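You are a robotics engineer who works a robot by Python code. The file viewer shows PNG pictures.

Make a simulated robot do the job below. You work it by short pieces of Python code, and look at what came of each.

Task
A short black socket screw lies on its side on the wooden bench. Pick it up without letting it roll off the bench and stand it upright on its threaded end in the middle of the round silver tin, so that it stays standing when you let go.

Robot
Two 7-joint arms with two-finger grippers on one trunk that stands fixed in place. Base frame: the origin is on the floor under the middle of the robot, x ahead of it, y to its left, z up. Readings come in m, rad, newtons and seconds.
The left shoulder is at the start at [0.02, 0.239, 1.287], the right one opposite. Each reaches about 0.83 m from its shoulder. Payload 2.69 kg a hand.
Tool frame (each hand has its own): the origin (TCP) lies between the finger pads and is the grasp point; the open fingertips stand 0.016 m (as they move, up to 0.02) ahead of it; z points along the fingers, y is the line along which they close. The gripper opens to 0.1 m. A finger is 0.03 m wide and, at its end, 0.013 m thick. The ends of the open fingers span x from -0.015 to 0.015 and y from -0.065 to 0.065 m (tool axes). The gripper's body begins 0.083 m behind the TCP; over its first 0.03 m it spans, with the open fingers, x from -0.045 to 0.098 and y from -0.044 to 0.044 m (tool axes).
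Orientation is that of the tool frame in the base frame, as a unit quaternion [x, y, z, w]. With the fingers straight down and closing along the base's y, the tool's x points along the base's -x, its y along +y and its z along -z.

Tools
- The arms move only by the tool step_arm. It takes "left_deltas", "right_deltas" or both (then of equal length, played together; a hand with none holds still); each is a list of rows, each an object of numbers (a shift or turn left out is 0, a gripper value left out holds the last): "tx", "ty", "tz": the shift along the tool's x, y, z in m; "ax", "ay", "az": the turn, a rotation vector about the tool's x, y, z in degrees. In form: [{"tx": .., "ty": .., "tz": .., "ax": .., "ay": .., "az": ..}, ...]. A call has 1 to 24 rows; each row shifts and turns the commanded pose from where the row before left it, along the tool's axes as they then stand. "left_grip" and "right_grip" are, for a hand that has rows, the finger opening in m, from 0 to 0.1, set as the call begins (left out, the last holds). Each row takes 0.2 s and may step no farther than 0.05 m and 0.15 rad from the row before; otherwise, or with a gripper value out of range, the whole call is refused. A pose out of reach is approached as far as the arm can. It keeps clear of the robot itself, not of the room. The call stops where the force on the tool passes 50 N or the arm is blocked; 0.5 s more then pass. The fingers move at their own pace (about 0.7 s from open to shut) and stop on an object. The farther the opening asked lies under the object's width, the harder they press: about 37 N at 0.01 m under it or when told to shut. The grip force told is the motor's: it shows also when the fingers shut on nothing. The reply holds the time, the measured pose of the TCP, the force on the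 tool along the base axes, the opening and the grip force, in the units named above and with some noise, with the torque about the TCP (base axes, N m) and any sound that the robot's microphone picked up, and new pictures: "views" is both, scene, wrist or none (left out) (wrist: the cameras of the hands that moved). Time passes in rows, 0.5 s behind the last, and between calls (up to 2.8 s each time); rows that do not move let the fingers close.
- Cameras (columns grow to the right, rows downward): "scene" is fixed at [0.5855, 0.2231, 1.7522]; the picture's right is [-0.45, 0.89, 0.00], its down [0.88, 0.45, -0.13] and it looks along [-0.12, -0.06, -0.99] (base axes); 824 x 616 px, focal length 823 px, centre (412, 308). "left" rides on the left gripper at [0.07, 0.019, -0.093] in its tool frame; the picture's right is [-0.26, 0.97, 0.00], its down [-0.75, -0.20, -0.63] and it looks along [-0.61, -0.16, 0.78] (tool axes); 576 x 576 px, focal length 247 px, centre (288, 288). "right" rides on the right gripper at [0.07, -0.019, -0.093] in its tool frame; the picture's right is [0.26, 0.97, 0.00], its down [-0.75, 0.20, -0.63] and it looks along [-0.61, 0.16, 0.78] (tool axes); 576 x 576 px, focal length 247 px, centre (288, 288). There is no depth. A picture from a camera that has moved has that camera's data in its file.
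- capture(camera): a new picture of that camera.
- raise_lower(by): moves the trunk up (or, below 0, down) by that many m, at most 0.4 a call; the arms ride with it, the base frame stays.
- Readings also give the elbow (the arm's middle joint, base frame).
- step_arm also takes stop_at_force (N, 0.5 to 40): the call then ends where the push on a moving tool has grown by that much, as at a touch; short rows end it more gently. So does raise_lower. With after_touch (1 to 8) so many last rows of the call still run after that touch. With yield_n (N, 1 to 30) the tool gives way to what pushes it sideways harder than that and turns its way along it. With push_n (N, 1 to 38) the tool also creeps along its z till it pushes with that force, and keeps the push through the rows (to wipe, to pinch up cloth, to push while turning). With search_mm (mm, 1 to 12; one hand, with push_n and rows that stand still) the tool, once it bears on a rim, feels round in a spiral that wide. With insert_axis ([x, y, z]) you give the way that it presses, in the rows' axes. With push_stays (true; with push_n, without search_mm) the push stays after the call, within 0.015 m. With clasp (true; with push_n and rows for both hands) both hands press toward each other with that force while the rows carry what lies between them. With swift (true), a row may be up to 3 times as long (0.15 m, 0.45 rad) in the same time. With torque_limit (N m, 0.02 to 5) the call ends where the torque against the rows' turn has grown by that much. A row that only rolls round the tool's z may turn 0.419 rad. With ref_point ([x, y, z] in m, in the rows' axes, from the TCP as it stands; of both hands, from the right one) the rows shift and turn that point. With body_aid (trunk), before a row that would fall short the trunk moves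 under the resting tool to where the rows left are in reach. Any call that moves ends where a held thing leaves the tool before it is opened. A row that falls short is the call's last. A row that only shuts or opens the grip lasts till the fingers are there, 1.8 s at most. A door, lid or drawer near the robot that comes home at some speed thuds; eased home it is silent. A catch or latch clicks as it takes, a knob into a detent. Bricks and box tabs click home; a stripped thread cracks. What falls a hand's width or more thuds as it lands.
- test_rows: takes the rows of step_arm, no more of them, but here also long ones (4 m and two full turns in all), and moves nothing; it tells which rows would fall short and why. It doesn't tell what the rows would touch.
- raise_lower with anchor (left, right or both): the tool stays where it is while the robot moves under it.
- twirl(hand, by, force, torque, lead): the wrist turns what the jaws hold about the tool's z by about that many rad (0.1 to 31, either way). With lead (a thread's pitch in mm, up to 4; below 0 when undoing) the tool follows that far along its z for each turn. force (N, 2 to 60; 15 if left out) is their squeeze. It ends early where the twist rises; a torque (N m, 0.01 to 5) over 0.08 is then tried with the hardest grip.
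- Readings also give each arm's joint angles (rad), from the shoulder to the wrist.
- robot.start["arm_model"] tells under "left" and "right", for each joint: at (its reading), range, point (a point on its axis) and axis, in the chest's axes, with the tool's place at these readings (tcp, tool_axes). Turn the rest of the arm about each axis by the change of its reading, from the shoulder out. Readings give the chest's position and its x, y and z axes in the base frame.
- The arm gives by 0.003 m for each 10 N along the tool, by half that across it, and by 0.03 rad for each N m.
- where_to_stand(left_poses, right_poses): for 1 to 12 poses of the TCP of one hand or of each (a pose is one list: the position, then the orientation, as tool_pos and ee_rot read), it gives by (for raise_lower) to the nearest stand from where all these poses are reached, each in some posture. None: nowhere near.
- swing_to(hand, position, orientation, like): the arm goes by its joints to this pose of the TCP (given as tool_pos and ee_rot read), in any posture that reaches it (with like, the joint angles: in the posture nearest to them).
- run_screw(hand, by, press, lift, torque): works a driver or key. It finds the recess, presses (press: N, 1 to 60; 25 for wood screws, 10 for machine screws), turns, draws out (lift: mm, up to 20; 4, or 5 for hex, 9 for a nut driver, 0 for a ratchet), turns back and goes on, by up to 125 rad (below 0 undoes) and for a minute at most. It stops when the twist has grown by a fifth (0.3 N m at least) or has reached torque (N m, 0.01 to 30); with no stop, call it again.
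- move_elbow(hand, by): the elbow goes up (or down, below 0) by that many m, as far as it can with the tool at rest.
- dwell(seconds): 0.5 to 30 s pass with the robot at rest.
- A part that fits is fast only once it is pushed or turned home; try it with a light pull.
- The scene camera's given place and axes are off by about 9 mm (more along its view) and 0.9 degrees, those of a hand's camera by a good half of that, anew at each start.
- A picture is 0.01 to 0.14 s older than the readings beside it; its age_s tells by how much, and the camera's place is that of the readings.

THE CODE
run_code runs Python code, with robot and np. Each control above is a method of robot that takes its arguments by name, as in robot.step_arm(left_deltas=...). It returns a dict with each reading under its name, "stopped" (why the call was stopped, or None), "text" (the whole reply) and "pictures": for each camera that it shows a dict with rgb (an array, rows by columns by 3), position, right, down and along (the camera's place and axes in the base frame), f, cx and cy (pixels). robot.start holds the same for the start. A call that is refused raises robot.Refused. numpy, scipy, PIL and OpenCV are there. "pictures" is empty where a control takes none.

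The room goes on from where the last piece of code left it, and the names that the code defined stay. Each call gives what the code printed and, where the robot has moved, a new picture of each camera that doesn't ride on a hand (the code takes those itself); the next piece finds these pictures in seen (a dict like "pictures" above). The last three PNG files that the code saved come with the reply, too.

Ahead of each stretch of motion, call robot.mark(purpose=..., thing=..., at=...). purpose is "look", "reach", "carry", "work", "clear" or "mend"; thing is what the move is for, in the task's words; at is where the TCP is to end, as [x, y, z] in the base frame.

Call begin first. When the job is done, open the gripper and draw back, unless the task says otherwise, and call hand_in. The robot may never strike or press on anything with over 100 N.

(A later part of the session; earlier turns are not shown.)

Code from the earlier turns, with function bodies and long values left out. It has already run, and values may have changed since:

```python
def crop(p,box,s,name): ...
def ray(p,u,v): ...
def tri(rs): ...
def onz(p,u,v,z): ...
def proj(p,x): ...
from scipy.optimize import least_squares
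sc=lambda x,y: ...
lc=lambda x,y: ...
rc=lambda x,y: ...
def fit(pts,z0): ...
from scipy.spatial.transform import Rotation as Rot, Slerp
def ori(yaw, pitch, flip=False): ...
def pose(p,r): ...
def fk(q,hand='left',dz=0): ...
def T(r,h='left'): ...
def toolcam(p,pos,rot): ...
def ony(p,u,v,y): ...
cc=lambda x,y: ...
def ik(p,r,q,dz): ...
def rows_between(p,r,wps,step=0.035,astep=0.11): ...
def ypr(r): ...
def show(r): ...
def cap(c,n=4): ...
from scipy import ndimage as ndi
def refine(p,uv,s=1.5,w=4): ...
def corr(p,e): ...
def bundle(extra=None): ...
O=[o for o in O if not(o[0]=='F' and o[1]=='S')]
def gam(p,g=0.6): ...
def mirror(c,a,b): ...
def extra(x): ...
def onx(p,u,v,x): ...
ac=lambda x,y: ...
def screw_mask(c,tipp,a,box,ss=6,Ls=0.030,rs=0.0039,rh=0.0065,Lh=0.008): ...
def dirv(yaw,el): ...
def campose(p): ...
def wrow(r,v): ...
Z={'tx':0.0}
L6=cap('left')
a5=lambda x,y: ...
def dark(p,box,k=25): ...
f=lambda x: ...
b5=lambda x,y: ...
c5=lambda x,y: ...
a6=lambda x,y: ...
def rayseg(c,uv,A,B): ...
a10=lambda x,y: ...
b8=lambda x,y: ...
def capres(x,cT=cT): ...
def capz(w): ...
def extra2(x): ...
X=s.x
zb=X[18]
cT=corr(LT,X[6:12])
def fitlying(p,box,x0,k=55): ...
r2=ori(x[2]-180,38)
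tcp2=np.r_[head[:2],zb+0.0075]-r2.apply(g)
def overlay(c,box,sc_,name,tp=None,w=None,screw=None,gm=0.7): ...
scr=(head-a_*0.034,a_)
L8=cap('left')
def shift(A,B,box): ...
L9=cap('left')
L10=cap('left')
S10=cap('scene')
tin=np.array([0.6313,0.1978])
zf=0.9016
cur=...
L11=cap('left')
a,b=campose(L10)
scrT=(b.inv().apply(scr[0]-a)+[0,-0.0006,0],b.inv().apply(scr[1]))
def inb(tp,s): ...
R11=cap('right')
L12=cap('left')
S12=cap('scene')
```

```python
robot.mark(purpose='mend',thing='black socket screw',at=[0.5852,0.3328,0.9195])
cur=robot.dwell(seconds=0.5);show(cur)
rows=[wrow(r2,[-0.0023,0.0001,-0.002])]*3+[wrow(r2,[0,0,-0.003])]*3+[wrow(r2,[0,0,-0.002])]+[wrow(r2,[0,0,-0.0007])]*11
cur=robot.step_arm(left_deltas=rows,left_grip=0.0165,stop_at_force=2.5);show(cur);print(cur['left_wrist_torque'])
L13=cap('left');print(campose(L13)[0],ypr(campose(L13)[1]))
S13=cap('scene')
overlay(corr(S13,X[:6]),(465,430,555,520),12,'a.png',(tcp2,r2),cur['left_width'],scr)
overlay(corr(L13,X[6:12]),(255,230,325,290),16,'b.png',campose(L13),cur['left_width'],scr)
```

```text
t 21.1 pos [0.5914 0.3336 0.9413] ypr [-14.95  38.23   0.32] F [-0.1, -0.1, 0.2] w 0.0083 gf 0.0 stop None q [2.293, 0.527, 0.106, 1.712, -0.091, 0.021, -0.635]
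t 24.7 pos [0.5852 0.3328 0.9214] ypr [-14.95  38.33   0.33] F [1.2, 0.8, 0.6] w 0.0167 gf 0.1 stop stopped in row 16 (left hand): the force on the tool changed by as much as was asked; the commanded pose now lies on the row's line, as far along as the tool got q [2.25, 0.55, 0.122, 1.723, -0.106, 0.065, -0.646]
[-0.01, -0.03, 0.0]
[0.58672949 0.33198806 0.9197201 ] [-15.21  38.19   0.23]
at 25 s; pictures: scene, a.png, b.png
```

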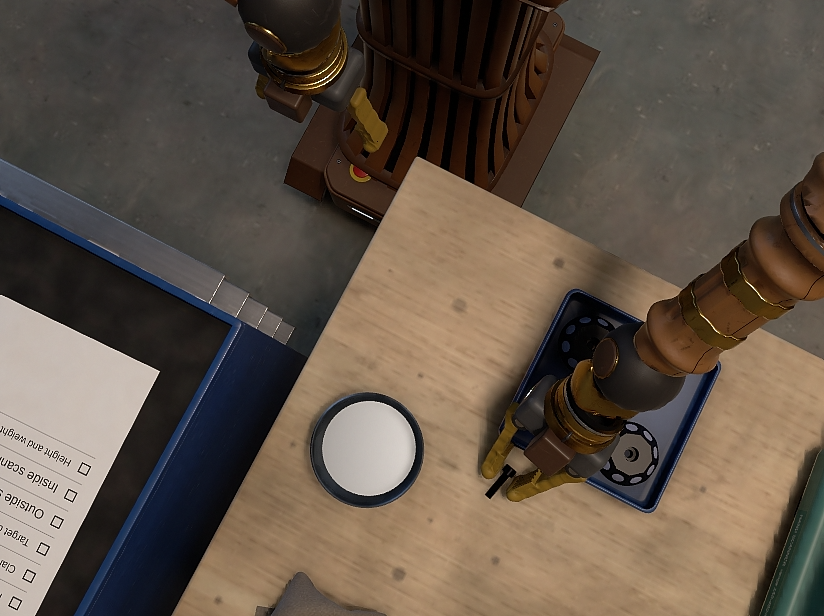

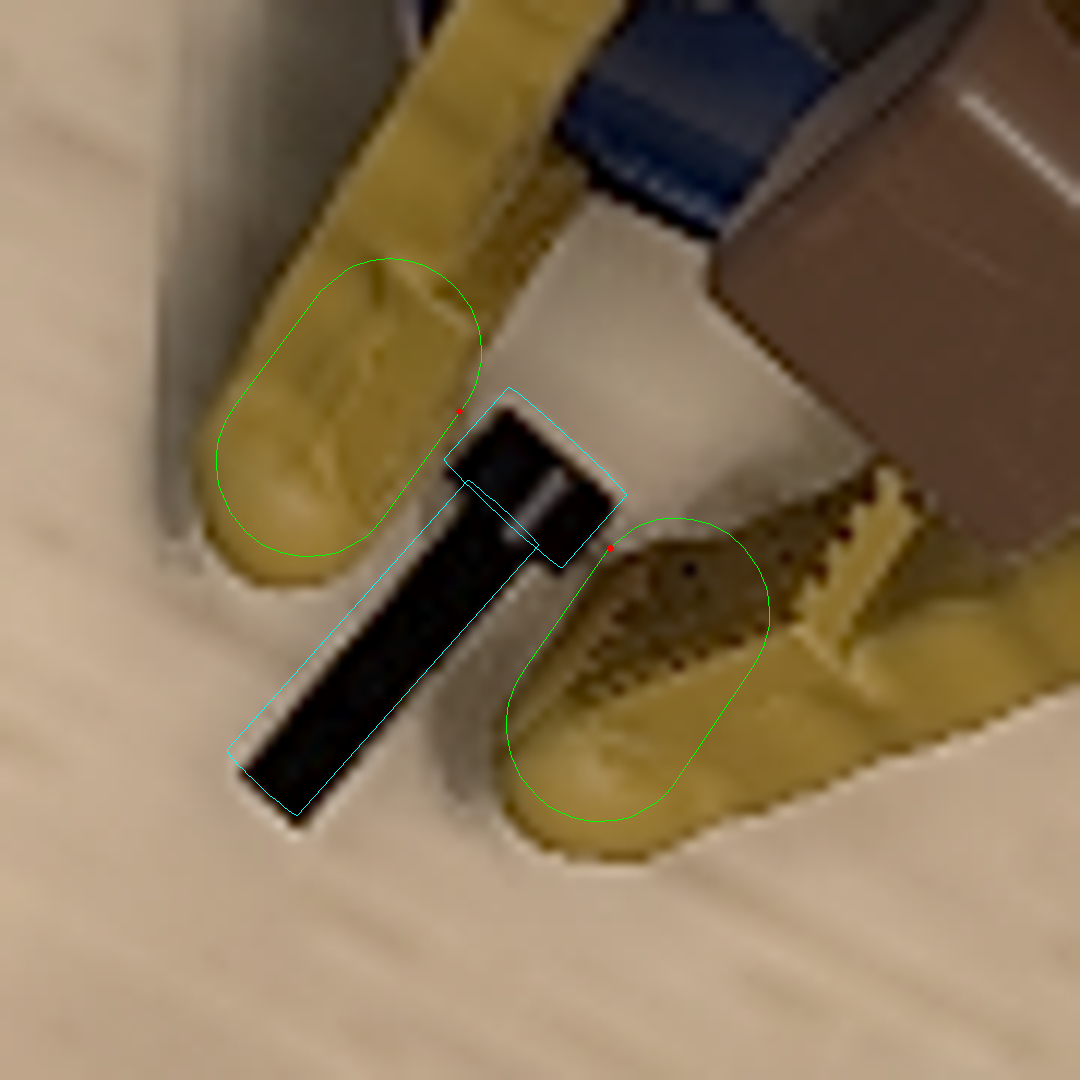

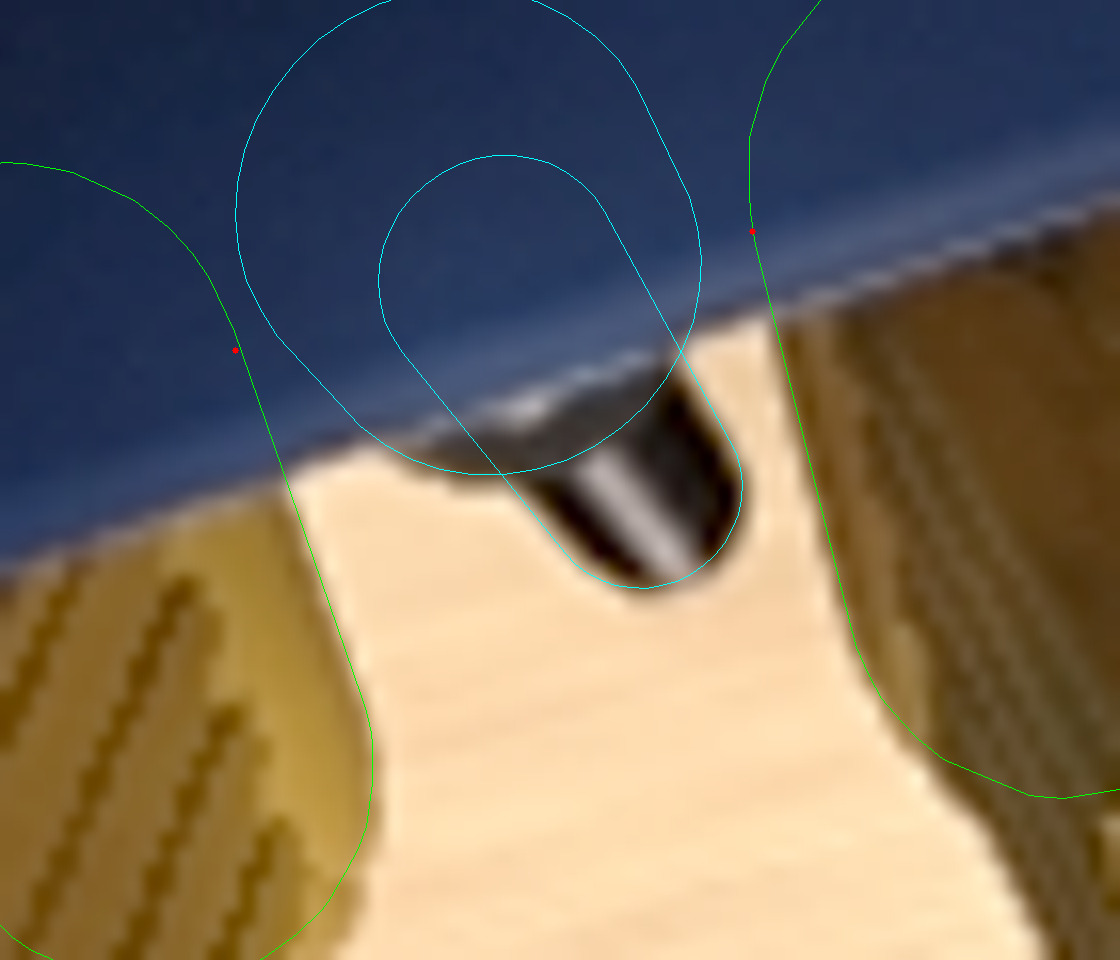

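```python
cur=robot.step_arm(left_deltas=[wrow(r2,[0,0,-0.0013])]+[Z]*3,left_grip=0.0123);show(cur);print(cur['left_wrist_torque'],cur.get('left_mean force'))
La=cap('left');print(campose(La)[0])
cur=robot.step_arm(left_deltas=[Z]*5,left_grip=0.0065);show(cur);print(cur['left_wrist_torque'],cur.get('left_mean force'))
Lb=cap('left')
cur=robot.step_arm(left_deltas=[Z]*4);show(cur);print(cur['left_wrist_torque'],cur.get('left_mean force'))
L14=cap('left');print(campose(L14)[0],ypr(campose(L14)[1]))
for nm,B in dict(La=La,Lb=Lb,L14=L14).items(): print(nm,shift(L9,B,(238,285,268,320)),shift(L9,B,(318,270,340,310)))
S14=cap('scene')
overlay(corr(S14,X[:6]),(465,430,555,520),12,'a.png',(tcp2,r2),cur['left_width'],scr)
overlay(corr(L14,X[6:12]),(255,230,325,290),16,'b.png',campose(L14),cur['left_width'],scr)
```

```text
t 25.6 pos [0.585  0.3328 0.921 ] ypr [-14.86  38.36   0.06] F [0.4, -2.2, 2.8] w 0.0124 gf 0.0 stop None q [2.248, 0.555, 0.126, 1.721, -0.108, 0.061, -0.648]
[-0.01, 0.02, 0.0] [-0.06, -1.39, 2.13]
[0.58655261 0.33201931 0.91932212]
t 27.0 pos [0.5853 0.3348 0.9203] ypr [-15.1   37.95   0.46] F [-1.0, 0.4, 1.5] w 0.0118 gf 15.4 stop None q [2.25, 0.546, 0.119, 1.719, -0.105, 0.056, -0.644]
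[-0.04, -0.03, 0.03] [0.1, -0.73, 0.88]
t 27.9 pos [0.5854 0.3348 0.9203] ypr [-15.1   37.95   0.46] F [0.4, 0.6, 0.4] w 0.0118 gf 14.9 stop None q [2.25, 0.546, 0.119, 1.719, -0.105, 0.056, -0.644]
[-0.01, 0.02, 0.03] [-0.11, 0.02, 0.21]
[0.58654404 0.33340986 0.92004973] [-15.27  37.85   0.28]
La (array([-0.03, -0.24], dtype=float32), 0.969) (array([ 0.17, -0.04], dtype=float32), 0.998)
Lb (array([ 0.99, -0.02], dtype=float32), 0.976) (array([-0.84,  0.42], dtype=float32), 0.971)
L14 (array([ 0.98, -0.01], dtype=float32), 0.976) (array([-0.85,  0.42], dtype=float32), 0.971)
at 28 s; pictures: scene, a.png, b.png
```

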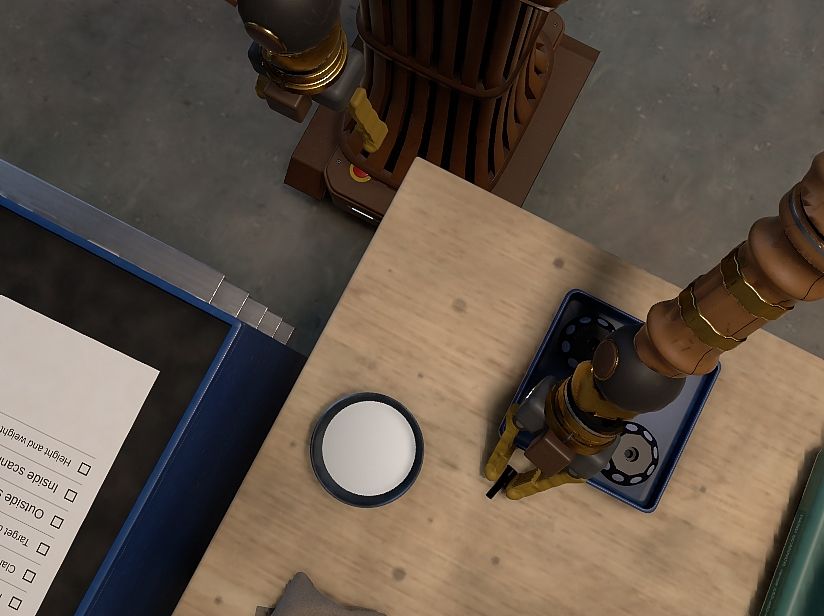

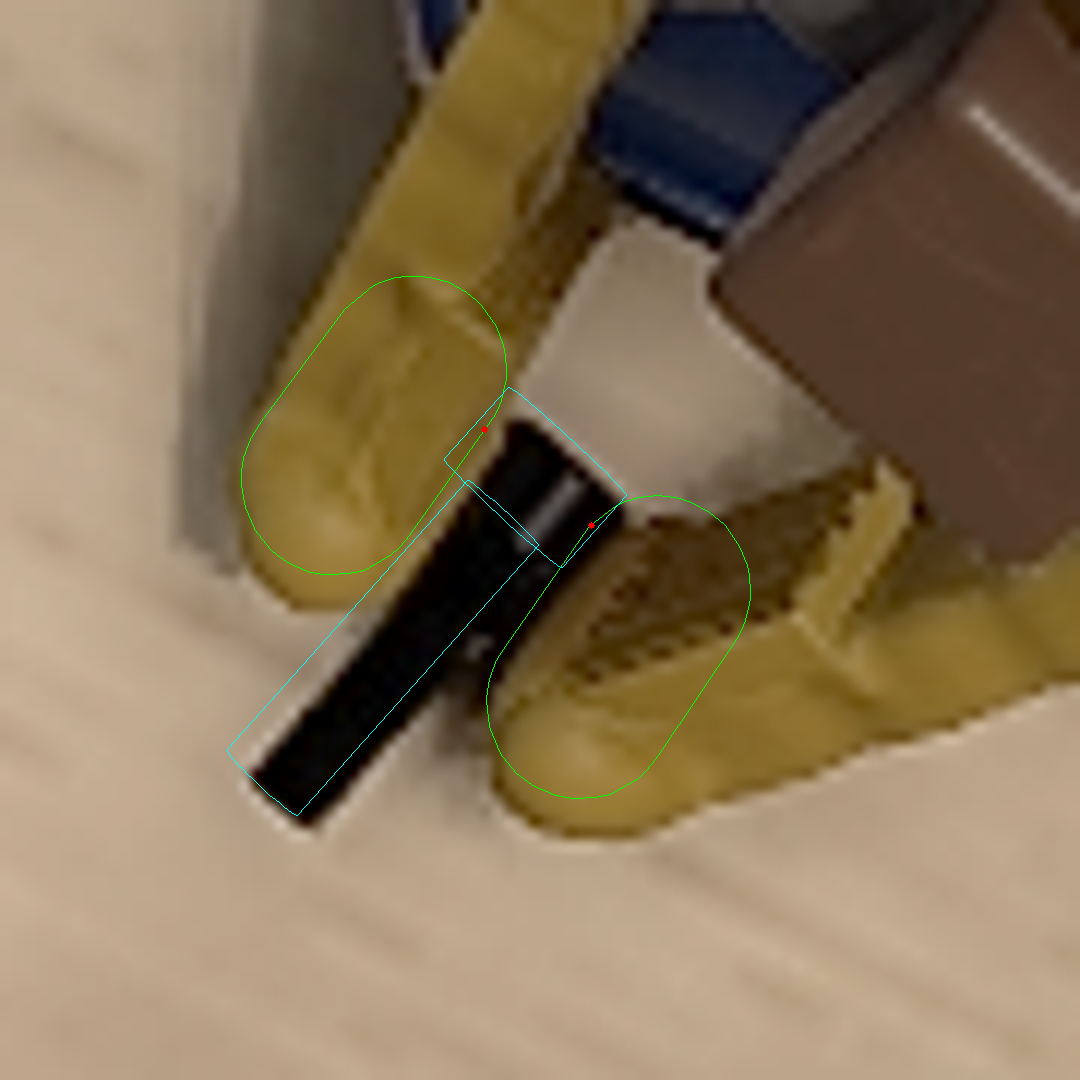

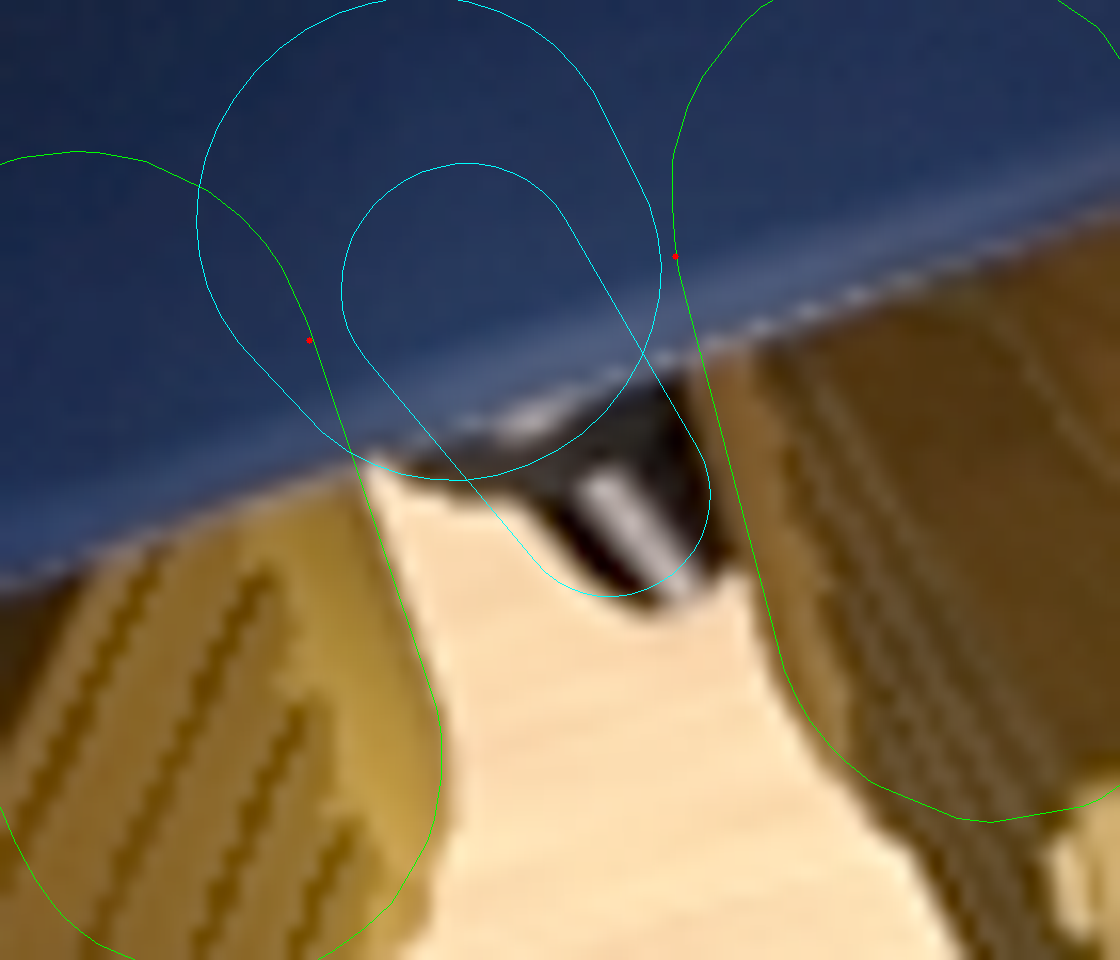

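```python
robot.mark(purpose='carry',thing='black socket screw',at=[0.618,0.198,0.937])
cur=robot.step_arm(left_deltas=[wrow(r2,[0.0004,0,0.002]),wrow(r2,[0.001,0,0.004]),wrow(r2,[0.002,0,0.006]),wrow(r2,[0.002,0,0.006]),wrow(r2,[0.002,0,0.004])]);show(cur)
L15=cap('left');print(campose(L15)[0],ypr(campose(L15)[1]))
overlay(corr(L15,X[6:12]),(255,230,325,290),16,'a.png',campose(L15),cur['left_width'],inb(campose(L15),scrT))
R15=cap('right');overlay(corr(R15,X[12:18]),(420,385,490,445),16,'b.png',None,0.0119,inb(campose(L15),scrT))
S15=cap('scene');overlay(corr(S15,X[:6]),(465,430,555,520),12,'c.png',campose(L15),cur['left_width'],inb(campose(L15),scrT))
```

```text
t 29.4 pos [0.595  0.3326 0.9422] ypr [-15.1   37.95   0.46] F [0.3, -0.1, 0.6] w 0.0118 gf 14.8 stop None q [2.295, 0.52, 0.105, 1.702, -0.093, 0.003, -0.627]
[0.59461211 0.33339532 0.94179283] [-15.18  37.83   0.3 ]
at 29 s; pictures: scene, a.png, b.png, c.png
```

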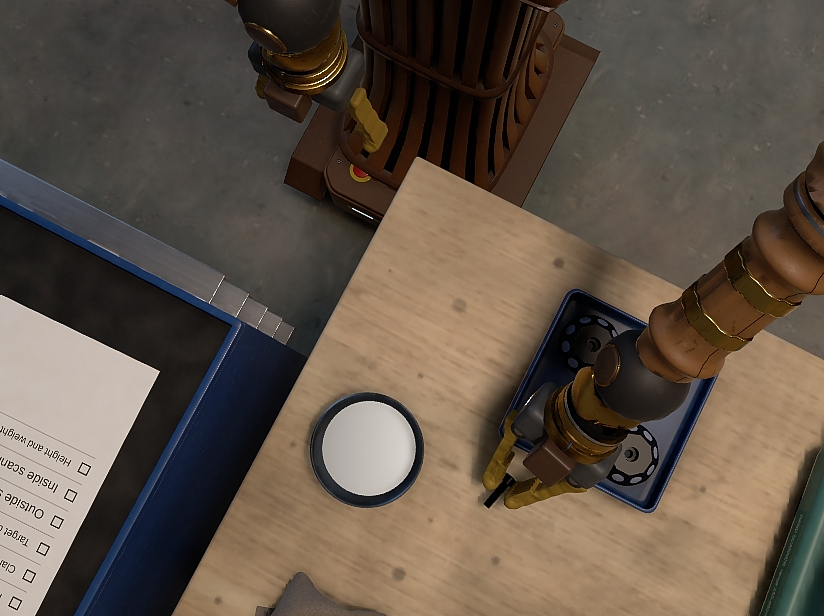

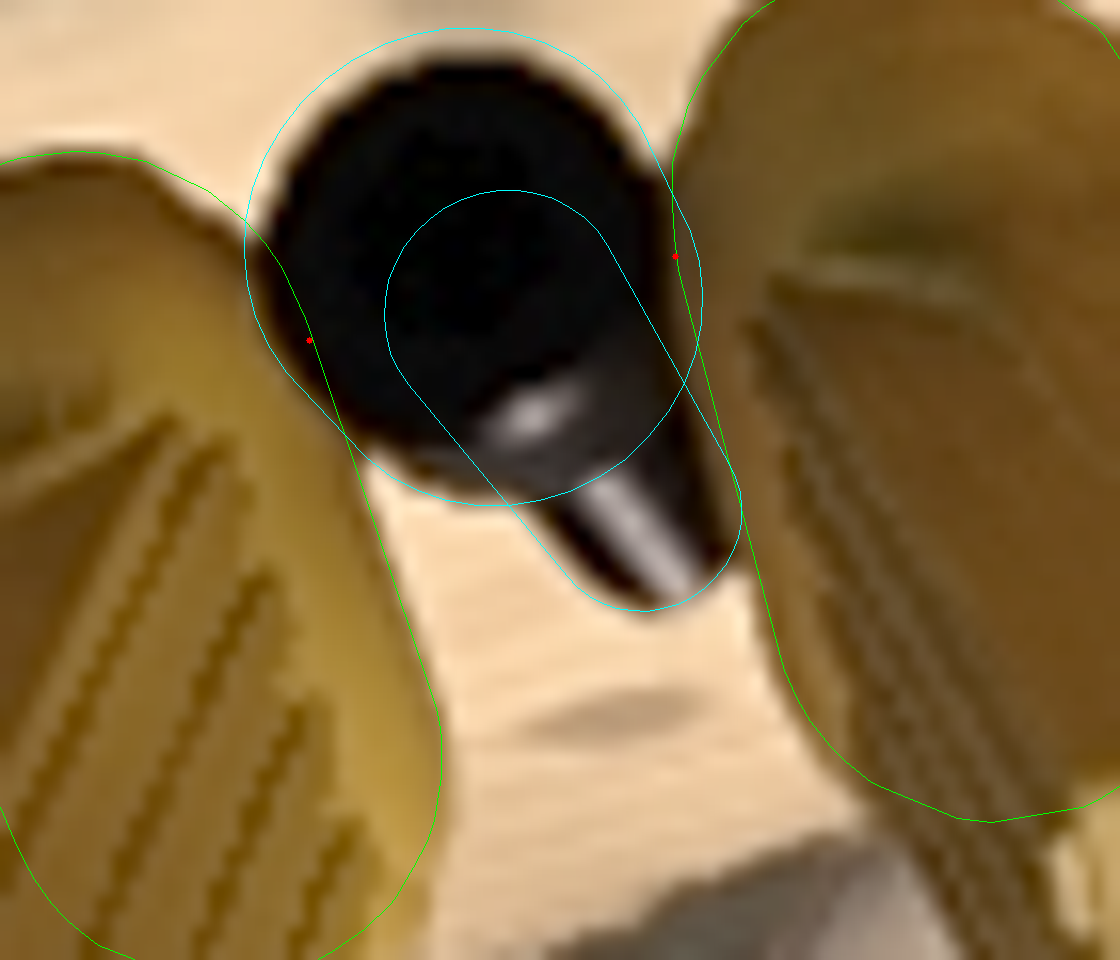

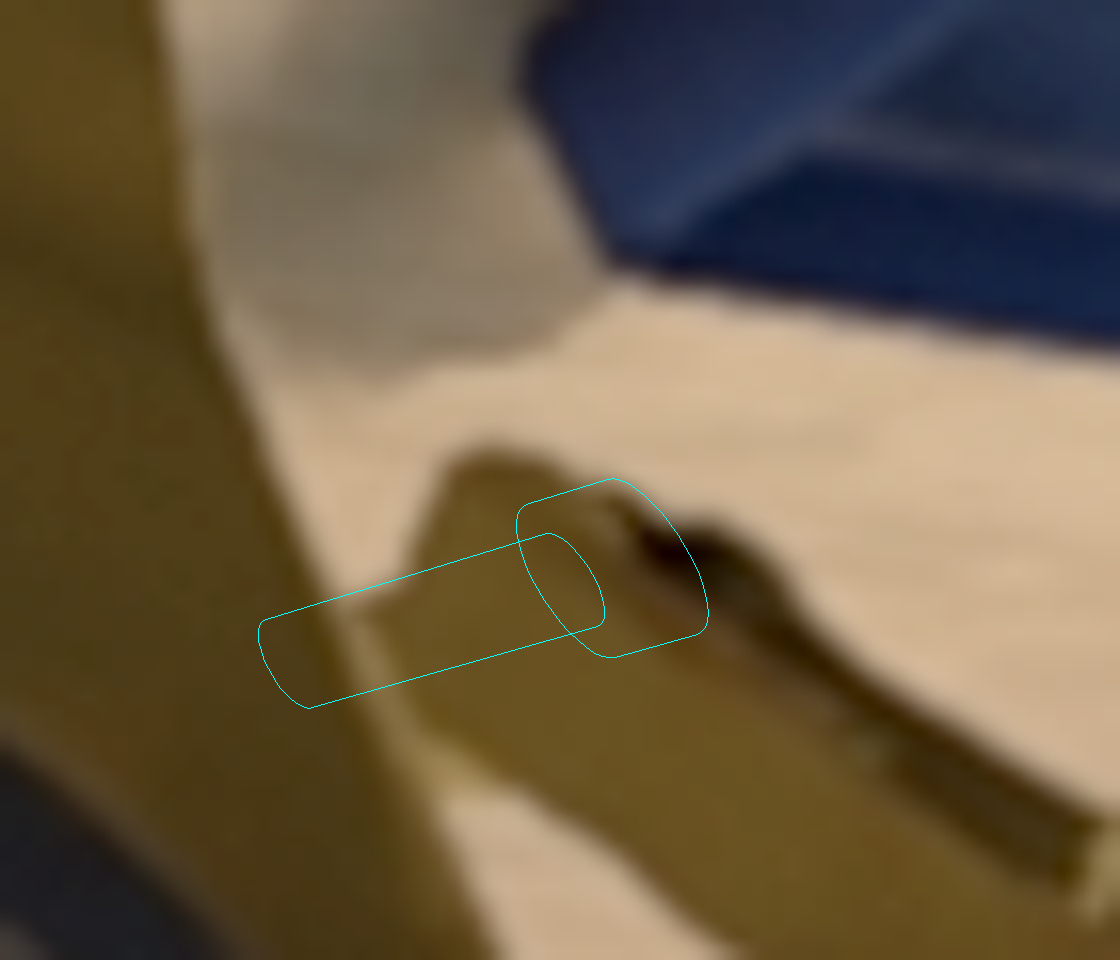

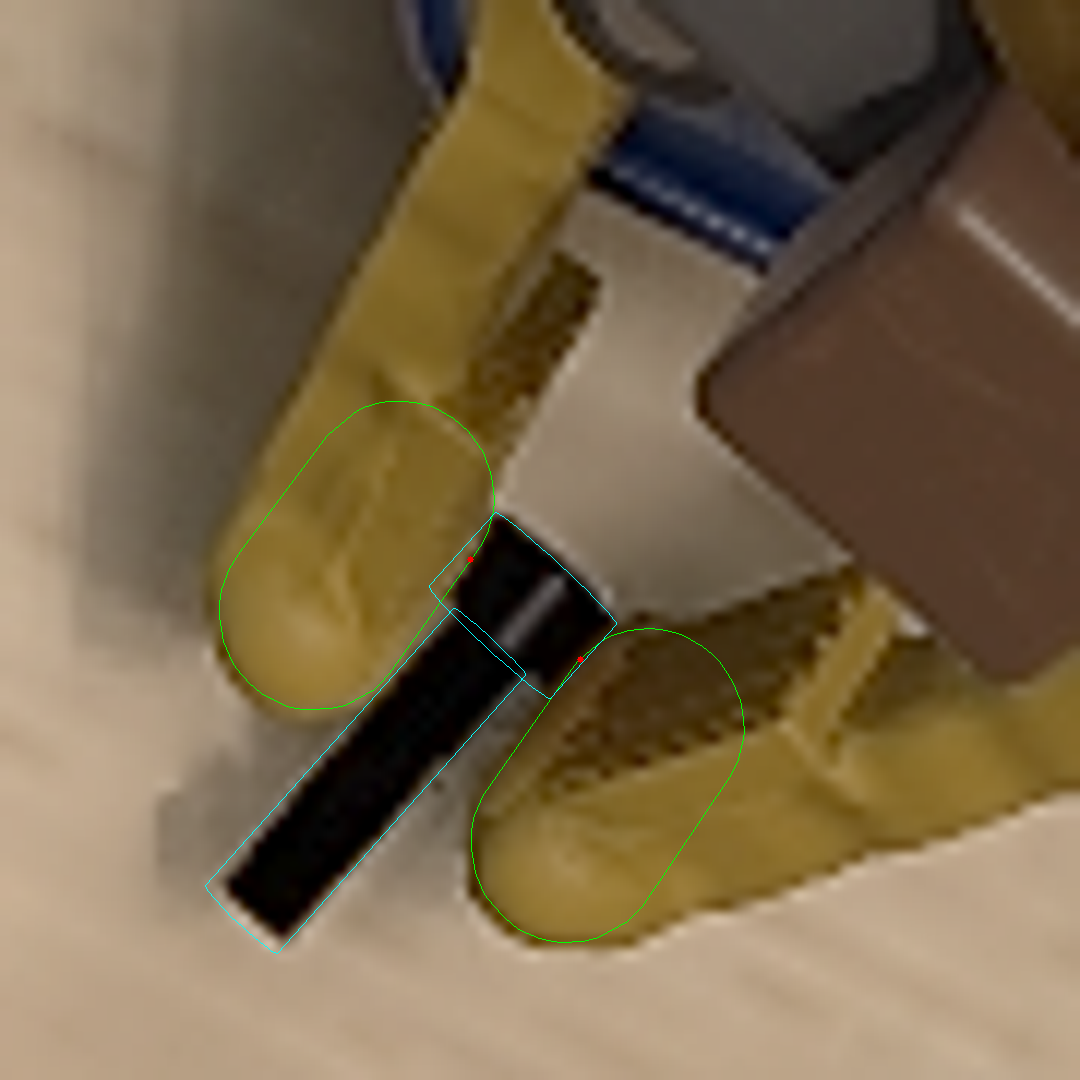

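```python
def hulls(c,tipp,a,Ls=0.030,rs=0.0038,rh=0.0064,Lh=0.0078):
    a=a/np.linalg.norm(a);e1=np.cross(a,[0.01,1,0.02]);e1/=np.linalg.norm(e1);e2=np.cross(a,e1)
    th=np.linspace(0,2*np.pi,90,endpoint=False);ring=np.outer(np.cos(th),e1)+np.outer(np.sin(th),e2);hs=[]
    for t0,t1,r in[(0,Ls,rs),(Ls,Ls+Lh,rh)]:
        pts=np.r_[tipp+a*t0+ring*r,tipp+a*t1+ring*r]-c['position']
        z=pts@c['along'];hs.append(np.c_[c['cx']+c['f']*(pts@c['right'])/z,c['cy']+c['f']*(pts@c['down'])/z])
    return hs
_d=np.c_[np.cos(np.linspace(0,2*np.pi,720)),np.sin(np.linspace(0,2*np.pi,720))]
def sdist(h,uv): return np.max(_d@np.array(uv)-(h@_d.T).max(0))
def axT(pit,lat): pit,lat=np.radians([pit,lat]);return np.array([np.cos(pit)*np.cos(lat),np.sin(lat),-np.sin(pit)*np.cos(lat)])
def snap(p,h,uv):
    n=_d[np.argmax(_d@np.array(uv)-(h@_d.T).max(0))];ts=np.linspace(-2.5,2.5,51)
    g_=p['rgb'].astype(float).mean(2);pts=np.array(uv)+ts[:,None]*n
    v=ndi.map_coordinates(g_,[pts[:,1]-.5,pts[:,0]-.5],order=1);th=(v.min()+v.max())/2
    i=np.nonzero(v<th)[0].max();return pts[min(i,50)]
z16=lambda x,y:(255+x/16,230+y/16)
hp=[z16(*q) for q in[(480,50),(430,56),(380,75),(335,110),(300,150),(270,205),(525,54),(570,70),(610,105),(640,145),(400,465),(425,483),(450,495),(480,503)]]
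sp=[z16(*q) for q in[(540,532),(560,558),(590,590),(620,607),(660,612),(715,585)]]
def fithand(p,x0=(7.8,0,11.4,43,0,0)):
    def mod(x): a=axT(x[3],x[4]);return np.array(x[:3])/1000-a*0.034,a
    x=np.array(x0,float)
    for it in range(2):
        hs=hulls(cT,*mod(x));H=[snap(p,hs[1],q) for q in hp];Sp=[snap(p,hs[0],q) for q in sp]
        def res(x):
            hs=hulls(cT,*mod(x));return np.r_[[sdist(hs[1],q)+x[5] for q in H],[sdist(hs[0],q)+x[5] for q in Sp],(x[:3]-[7.8,0,11.4])@axT(43,0)*0.5,x[5]*0.3]
        r=least_squares(res,x,diff_step=None);x=r.x
    return x,mod(x),r.fun.round(1)
xh,scrT,e=fithand(L15);print(xh.round(2),e)
print('axis in base',campose(L15)[1].apply(scrT[1]),np.degrees(np.arcsin(campose(L15)[1].apply(scrT[1])[2])))
def upright(yaw,aT):
    r=ori(yaw,47,True);v=r.apply(aT);ax=np.cross(v,[0,0,1]);return Rot.from_rotvec(ax/np.linalg.norm(ax)*np.arcsin(np.linalg.norm(ax)))*r
rf=upright(-15,scrT[1]);pf=np.r_[tin,zf]-rf.apply(scrT[0]);print(pf,rf.apply([0,0,1]))
pc,rc_=(campose(L15)[0]+T(cur)[0])/2,r2
ph=pf+[0,0,0.05]
def carry(sgn,n=24):
    wps=[];resid=(rc_*Rot.from_euler('z',sgn*180,degrees=True)).inv()*rf
    for i in range(1,n+1):
        t=i/n;s_=t*t*(3-2*t)
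        r=rc_*Rot.from_euler('z',sgn*180*t,degrees=True)
        wr=(rf*(rc_*Rot.from_euler('z',180,degrees=True)).inv()).as_rotvec()
        r=Rot.from_rotvec(wr*s_)*r
        p=pc+(ph-pc)*s_;p[2]=pc[2]+(ph[2]-pc[2])*np.sin(min(1,t*1.7)*np.pi/2)+0.012*np.sin(np.pi*t)
        wps.append((p,r))
    return wps
for sgn in(1,-1):
    wps=carry(sgn);rows=rows_between(pc,rc_,wps,step=0.05,astep=0.149)
    q=np.array(cur['left_joint angles'])
    for p,r in wps:q,e=ik(p,r,q,-0.12)
    print(sgn,len(rows),robot.test_rows(left_deltas=rows)['text'],q.round(2),e)
for z in(0.93,0.95,0.97,0.99):print(proj(corr(R15,X[12:18]),np.r_[tin,z]))
```

```text
[ 7.78 -0.22 11.41 42.54 -0.88  0.49] [-0.2 -0.  -0.   0.1 -0.   0.1  0.1 -0.   0.   0.  -0.2  0.1 -0.   0.
  0.   0.1 -0.  -0.1  0.2 -0.1 -0.   0.1]
axis in base [-0.96657959  0.24284488  0.08215996] 4.712731273440628
[0.6180343  0.20109227 0.93757411] [ 0.71434662 -0.18066879 -0.67606782]
1 24 every row is in reach [ 2.29 -0.35 -0.32  1.8  -0.88  0.6  -2.14] 0.00011774957719889374
-1 24 every row is in reach [2.02 0.71 0.85 1.8  0.88 0.6  1.31] 0.0001398385541604525
[363.30051891 420.89314244]
[366.49885564 435.8023759 ]
[369.99466276 452.09828492]
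[373.83146495 469.98376235]
at 29 s; pictures: scene
```

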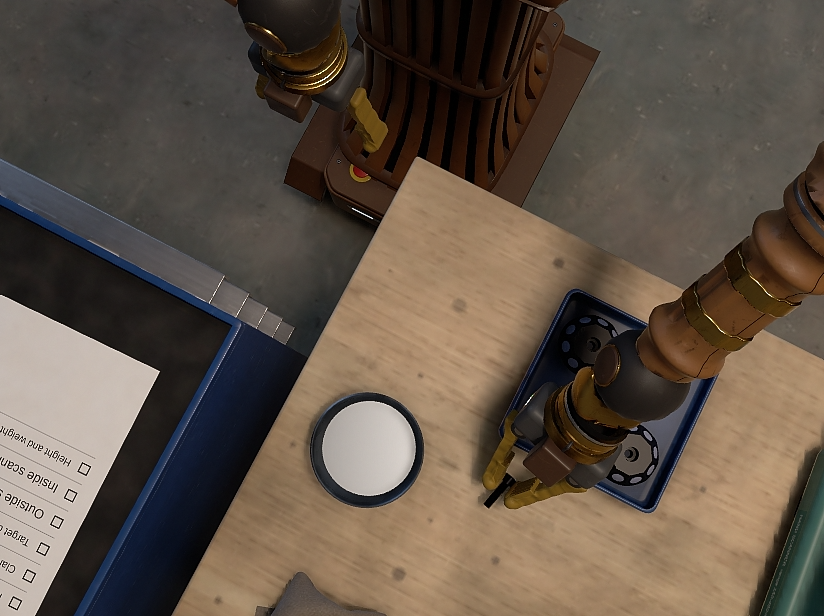

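```python
def carry(sgn,n=24):
    wps=[];wr=(rf*(rc_*Rot.from_euler('z',180,degrees=True)).inv()).as_rotvec()
    w=np.r_[0.4,0.8,np.ones(n-4),0.8,0.4];w=np.cumsum(w)/w.sum()
    for i in range(1,n+1):
        t=i/n;s_=t*t*(3-2*t)
        r=Rot.from_rotvec(wr*min(1,t*3))*rc_*Rot.from_euler('z',sgn*180*w[i-1],degrees=True)
        p=pc+(ph-pc)*s_;p[2]=pc[2]+(ph[2]-pc[2])*np.sin(min(1,t*1.7)*np.pi/2)+0.008*np.sin(np.pi*t)
        wps.append((p,r))
    return wps
ph=pf+[0.001,0,0.035]
wps=carry(-1);rows=rows_between(pc,rc_,wps,step=0.05,astep=0.1495)
for p,r in wps[6::2]:
    t_=p+r.apply(scrT[0]);print(round(np.linalg.norm(t_[:2]-tin),3),t_[2].round(3),end=' | ')
t=robot.test_rows(left_deltas=rows)['text'];print(t,len(rows));assert t.startswith('every')
cur=robot.step_arm(left_deltas=rows);show(cur)
L16=cap('left');a,b=campose(L16);print(a,ph,b.apply(scrT[1]),T(cur)[1].apply(scrT[1]))
overlay(corr(L16,X[6:12]),(255,230,325,290),16,'a.png',campose(L16),cur['left_width'],inb(campose(L16),scrT))
crop(L16,(0,0,576,576),2,'b.png')
S16=cap('scene');overlay(corr(S16,X[:6]),(300,370,450,520),7,'c.png',campose(L16),cur['left_width'],inb(campose(L16),scrT))
```

```text
0.113 0.954 | 0.101 0.957 | 0.088 0.957 | 0.072 0.955 | 0.055 0.952 | 0.039 0.947 | 0.024 0.944 | 0.011 0.94 | 0.002 0.938 | every row is in reach 24
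t 35.3 pos [0.6183 0.2027 0.9725] ypr [163.8  -47.8   -1.66] F [0.3, -0.4, -0.4] w 0.0118 gf 15.7 stop None q [1.89, 0.763, 0.986, 1.791, 0.84, 0.66, 1.237]
[0.61960143 0.20418278 0.97298985] [0.6190343  0.20109227 0.97257411] [-0.00933934 -0.00638803  0.99993598] [-0.00709099 -0.00237695  0.99997203]
at 35 s; pictures: scene, a.png, b.png, c.png
```

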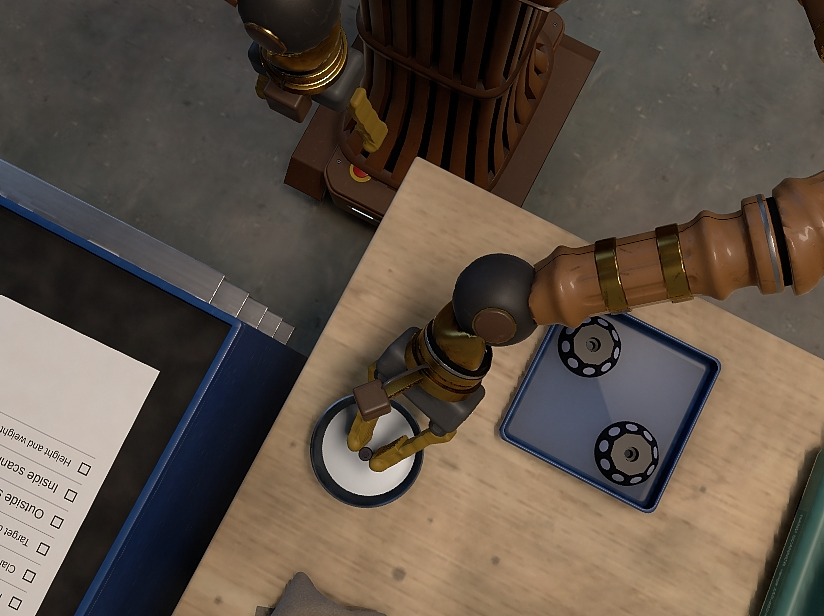

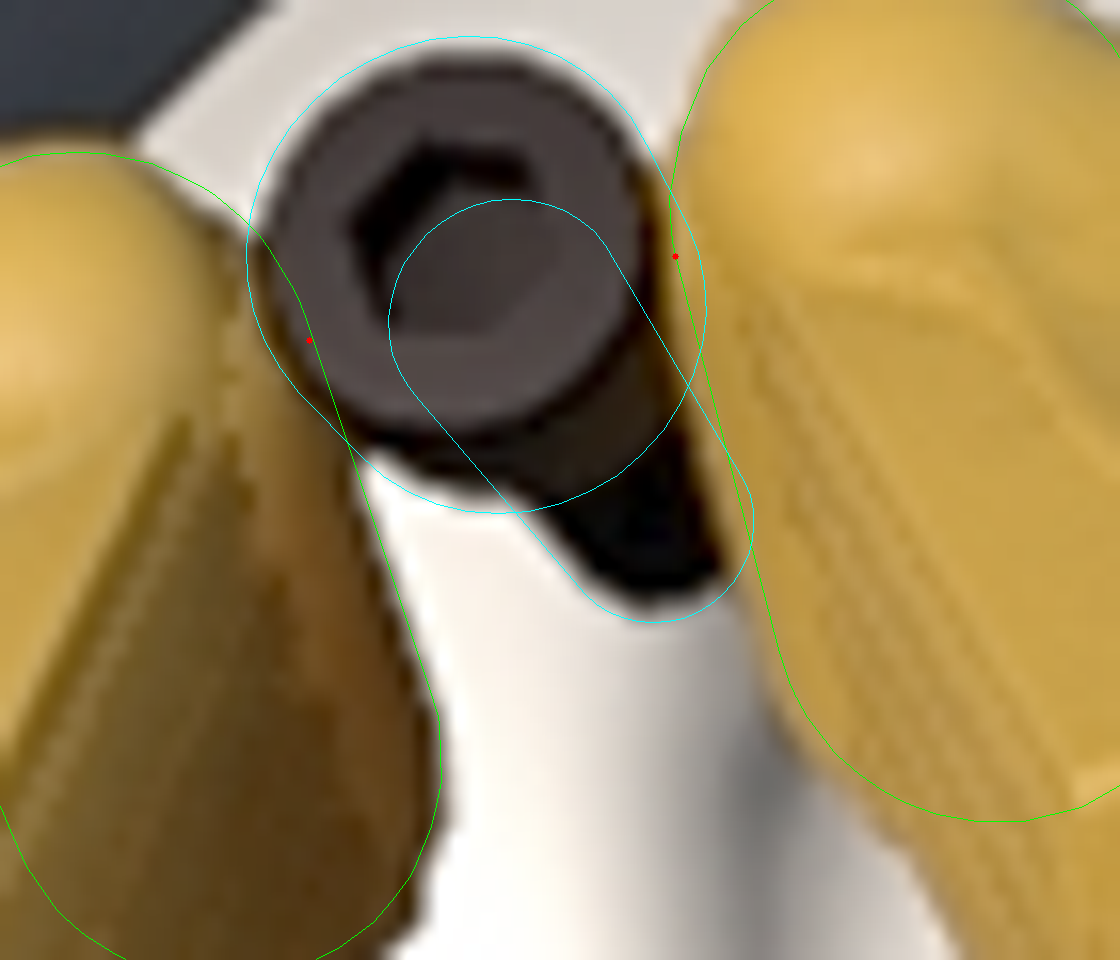

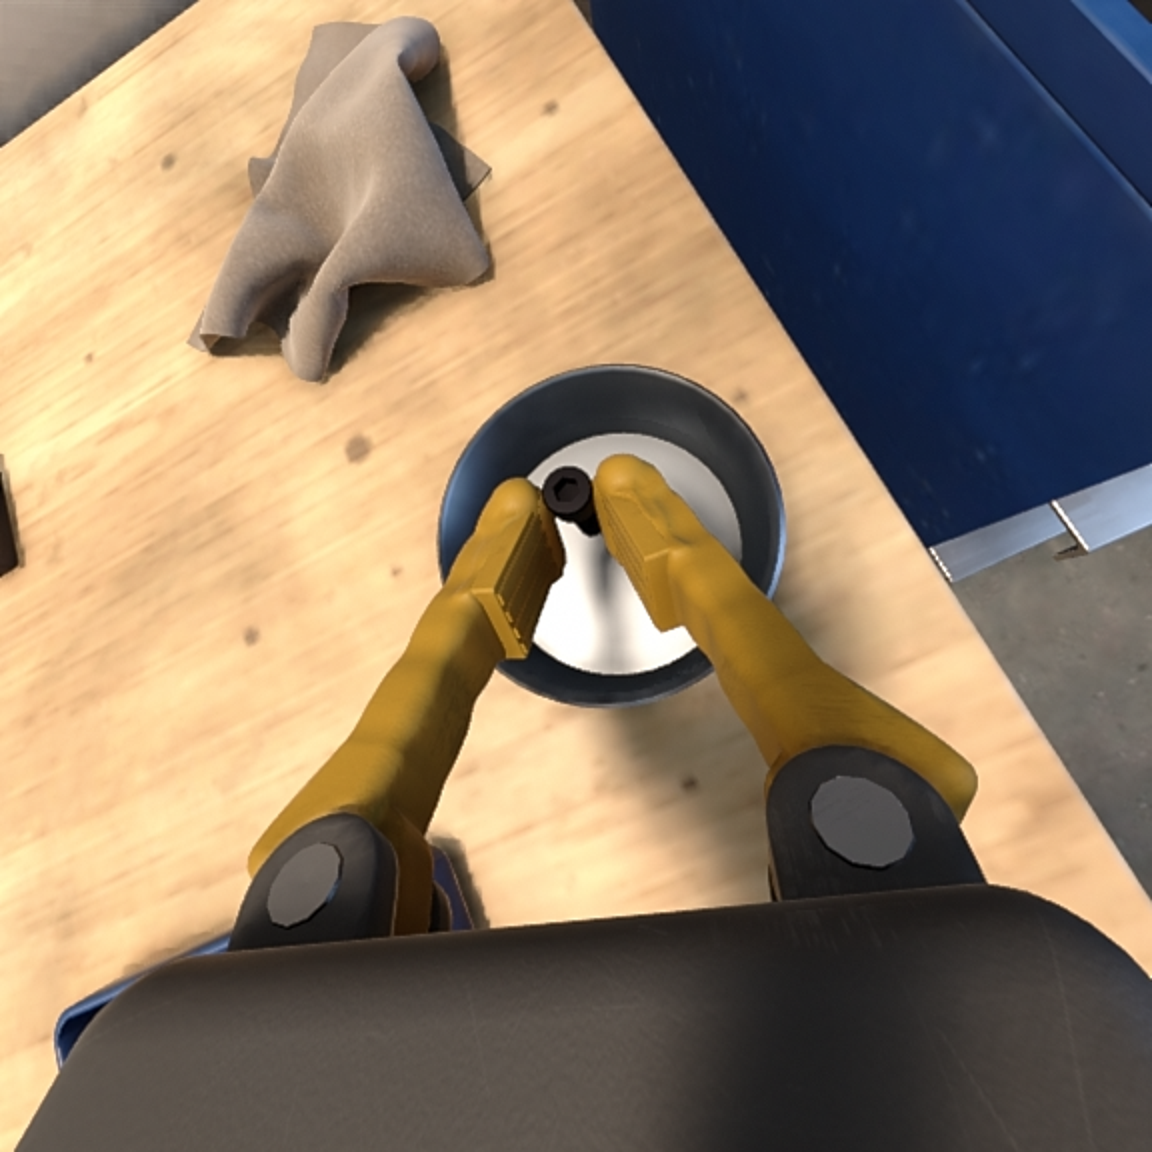

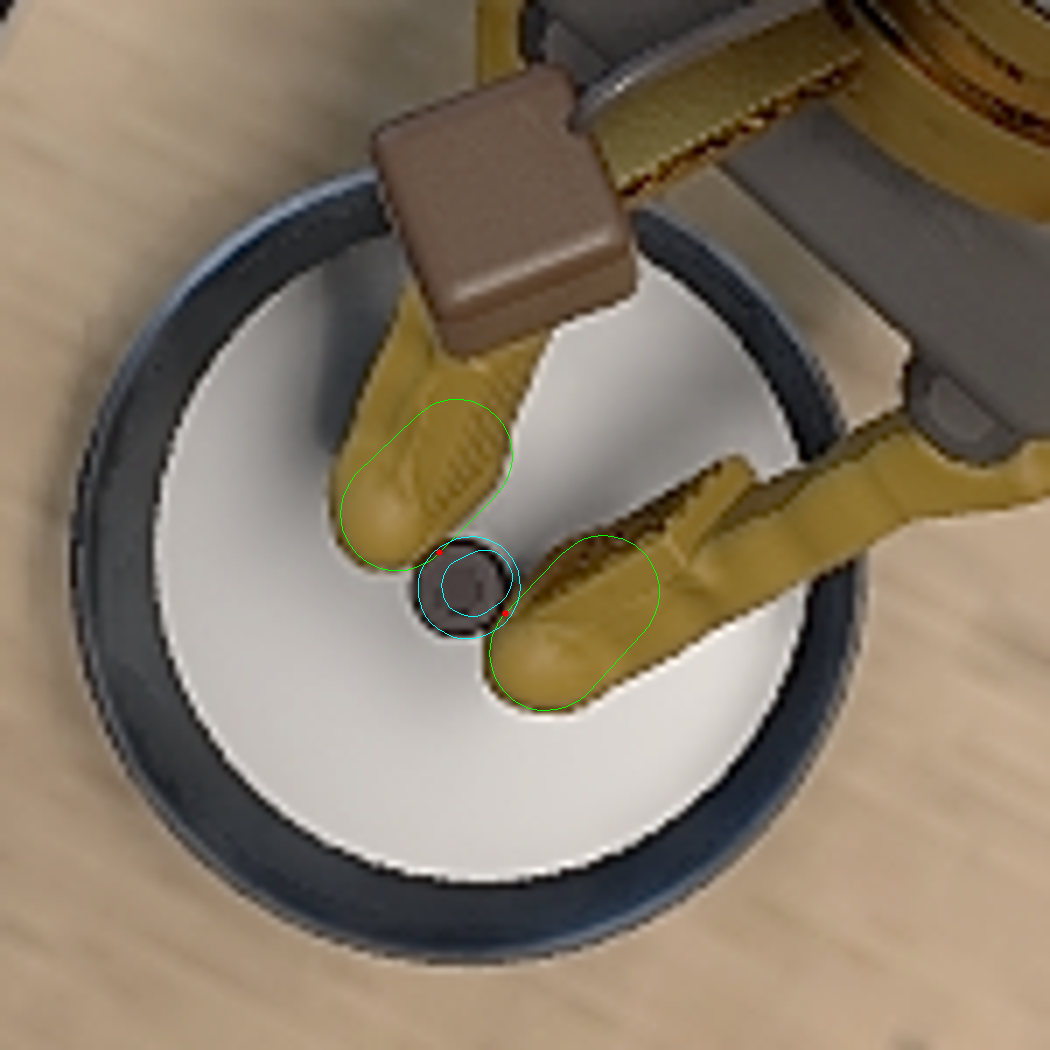

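```python
xh2,scrT2,e=fithand(L16,xh);print(xh2.round(2),e)
c16=corr(L16,X[6:12])
def edgecirc(c,cen,z,rad,angs,sign,span=0.004):
    g_=c['rgb'].astype(float).mean(2);out=[]
    for a_ in np.radians(angs):
        rr=np.linspace(rad-span,rad+span,81);pts=np.c_[cen[0]+rr*np.cos(a_),cen[1]+rr*np.sin(a_),np.full(81,z)]
        uv=np.array([proj(c,q) for q in pts]);v=ndi.map_coordinates(g_,[uv[:,1]-.5,uv[:,0]-.5],order=1)
        d=sign*ndi.gaussian_filter1d(v,4,order=1);out.append(pts[d.argmax()][:2])
    out=np.array(out);r=least_squares(lambda x:(np.linalg.norm(out-x[:2],axis=1)-x[2])*1000,[*cen,rad],loss='cauchy',f_scale=0.3,x_scale=0.001)
    return r.x.round(4),(np.abs(r.fun)<0.5).sum(),len(angs)
print('floor',edgecirc(c16,tin,zf,0.047,np.arange(0,360,5),-1,0.005))
print('rim',edgecirc(c16,tin,0.9392,0.0547,np.arange(0,360,5),1,0.005))
a,b=campose(L16);print('tip',inb((a,b),scrT2))
cS16=corr(S16,X[:6]);print('scene floor',edgecirc(cS16,tin,zf,0.047,np.arange(0,360,5),-1),'head',onz(cS16,300+463/7,370+588/7,a[2]+0.002))
# camera attitude from knots
keys=sorted(set(o[0] for o in O));K={k:np.r_[X[19+2*i:21+2*i],zb] for i,k in enumerate(keys)}
for k in 'CDEFG':
    uv=proj(c16,K[k]);print(k,uv.round(1),np.round(refine(L16,uv,s=2.5,w=6)[0],1))
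# finger's outer lower edge in the tool frame
for q in[(445,585),(408,650),(380,685),(700,510),(740,565),(780,610)]: print(q,onx(cT,q[0]/2,q[1]/2,0.009).round(4))
```

```text
[ 7.81 -0.24 11.48 42.67 -0.67  0.48] [-0.2 -0.  -0.   0.  -0.   0.2  0.  -0.   0.1  0.1 -0.2  0.1 -0.1  0.
  0.1  0.1 -0.  -0.1 -0.1  0.1 -0.   0.1]
floor (array([0.631 , 0.1997, 0.0471]), np.int64(49), 72)
rim (array([0.6309, 0.1995, 0.0545]), np.int64(46), 72)
tip (array([0.63338493, 0.20121757, 0.93709309]), array([-0.01247052, -0.0093034 ,  0.99987896]))
scene floor (array([0.6314, 0.1978, 0.0471]), np.int64(58), 72) head [0.63305327 0.20020163 0.97498985]
C [127.  318.1] [125.6 318.1]
D [199.4 285.4] [198.2 286.1]
E [180.5 224.4] [179.2 224.8]
F [346.9 391.4] [345.  392.2]
G [85.  80.6] [84.5 80.8]
(445, 585) [ 0.009  -0.0274 -0.0167]
(408, 650) [ 0.009  -0.031  -0.0344]
(380, 685) [ 0.009  -0.0343 -0.0418]
(700, 510) [ 0.009   0.0279 -0.0094]
(740, 565) [ 0.009  0.031 -0.029]
(780, 610) [ 0.009   0.0338 -0.0414]
at 35 s; pictures: none, as the robot has not moved
```

```python
a,b=campose(L16);scrT=((scrT[0]+scrT2[0])/2,(scrT[1]+scrT2[1])/2)
b=Slerp([0,1],Rot.concatenate([b,T(cur)[1]]))(0.5)
v=b.apply(scrT[1]);rp=Rot.from_rotvec(np.cross(v,[0,0,1]))*b;print(v,rp.apply(scrT[1]))
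tip0=a+b.apply(scrT[0]);tip1=tip0+[-0.0006,-0.0022,-0.028]
rows=rows_between(a,b,[(tip1-rp.apply(scrT[0]),rp)],step=0.0045)+[wrow(rp,[0,0,-0.002]),wrow(rp,[0,0,-0.0013])]+[wrow(rp,[0,0,-0.00055])]*15
print(len(rows))
cur=robot.step_arm(left_deltas=rows,stop_at_force=2.0);show(cur);print(cur['left_wrist_torque'])
L17=cap('left');a,b=campose(L17);xh3,scrT3,e=fithand(L17,xh);print(xh3.round(2),e);print(inb((a,b),scrT3),T(cur)[1].apply(scrT3[1]))
overlay(corr(L17,X[6:12]),(255,230,325,290),16,'a.png',campose(L17),cur['left_width'],inb(campose(L17),scrT))
crop(L17,(160,130,440,410),4,'b.png')
print('floor',edgecirc(corr(L17,X[6:12]),tin,zf,0.047,np.arange(0,360,5),-1,0.005))
```

```text
[-0.00978026 -0.00584071  0.99993283] [-2.33920826e-07 -1.39695911e-07  9.99997712e-01]
24
t 39.3 pos [0.6181 0.2005 0.94  ] ypr [164.23 -47.39  -1.03] F [0.0, -0.3, -0.5] w 0.0118 gf 15.0 stop stopped in row 18 (left hand): the force on the tool changed by as much as was asked; the commanded pose now lies on the row's line, as far along as the tool got q [1.801, 0.749, 1.0, 1.765, 0.742, 0.646, 1.302]
[-0.04, -0.01, 0.03]
[ 7.79 -0.25 11.52 42.56 -0.29  0.49] [-0.2 -0.  -0.   0.1  0.   0.1 -0.  -0.   0.   0.  -0.4  0.1  0.2 -0.1
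  0.3  0.1 -0.1 -0.1 -0.3  0.3 -0.   0.1]
(array([0.63205452, 0.19765031, 0.90256284]), array([-0.00464773, -0.00902459,  0.99994848])) [-0.00116674 -0.00701836  0.99997469]
floor (array([0.6305, 0.1994, 0.0469]), np.int64(58), 72)
at 39 s; pictures: scene, a.png, b.png
```

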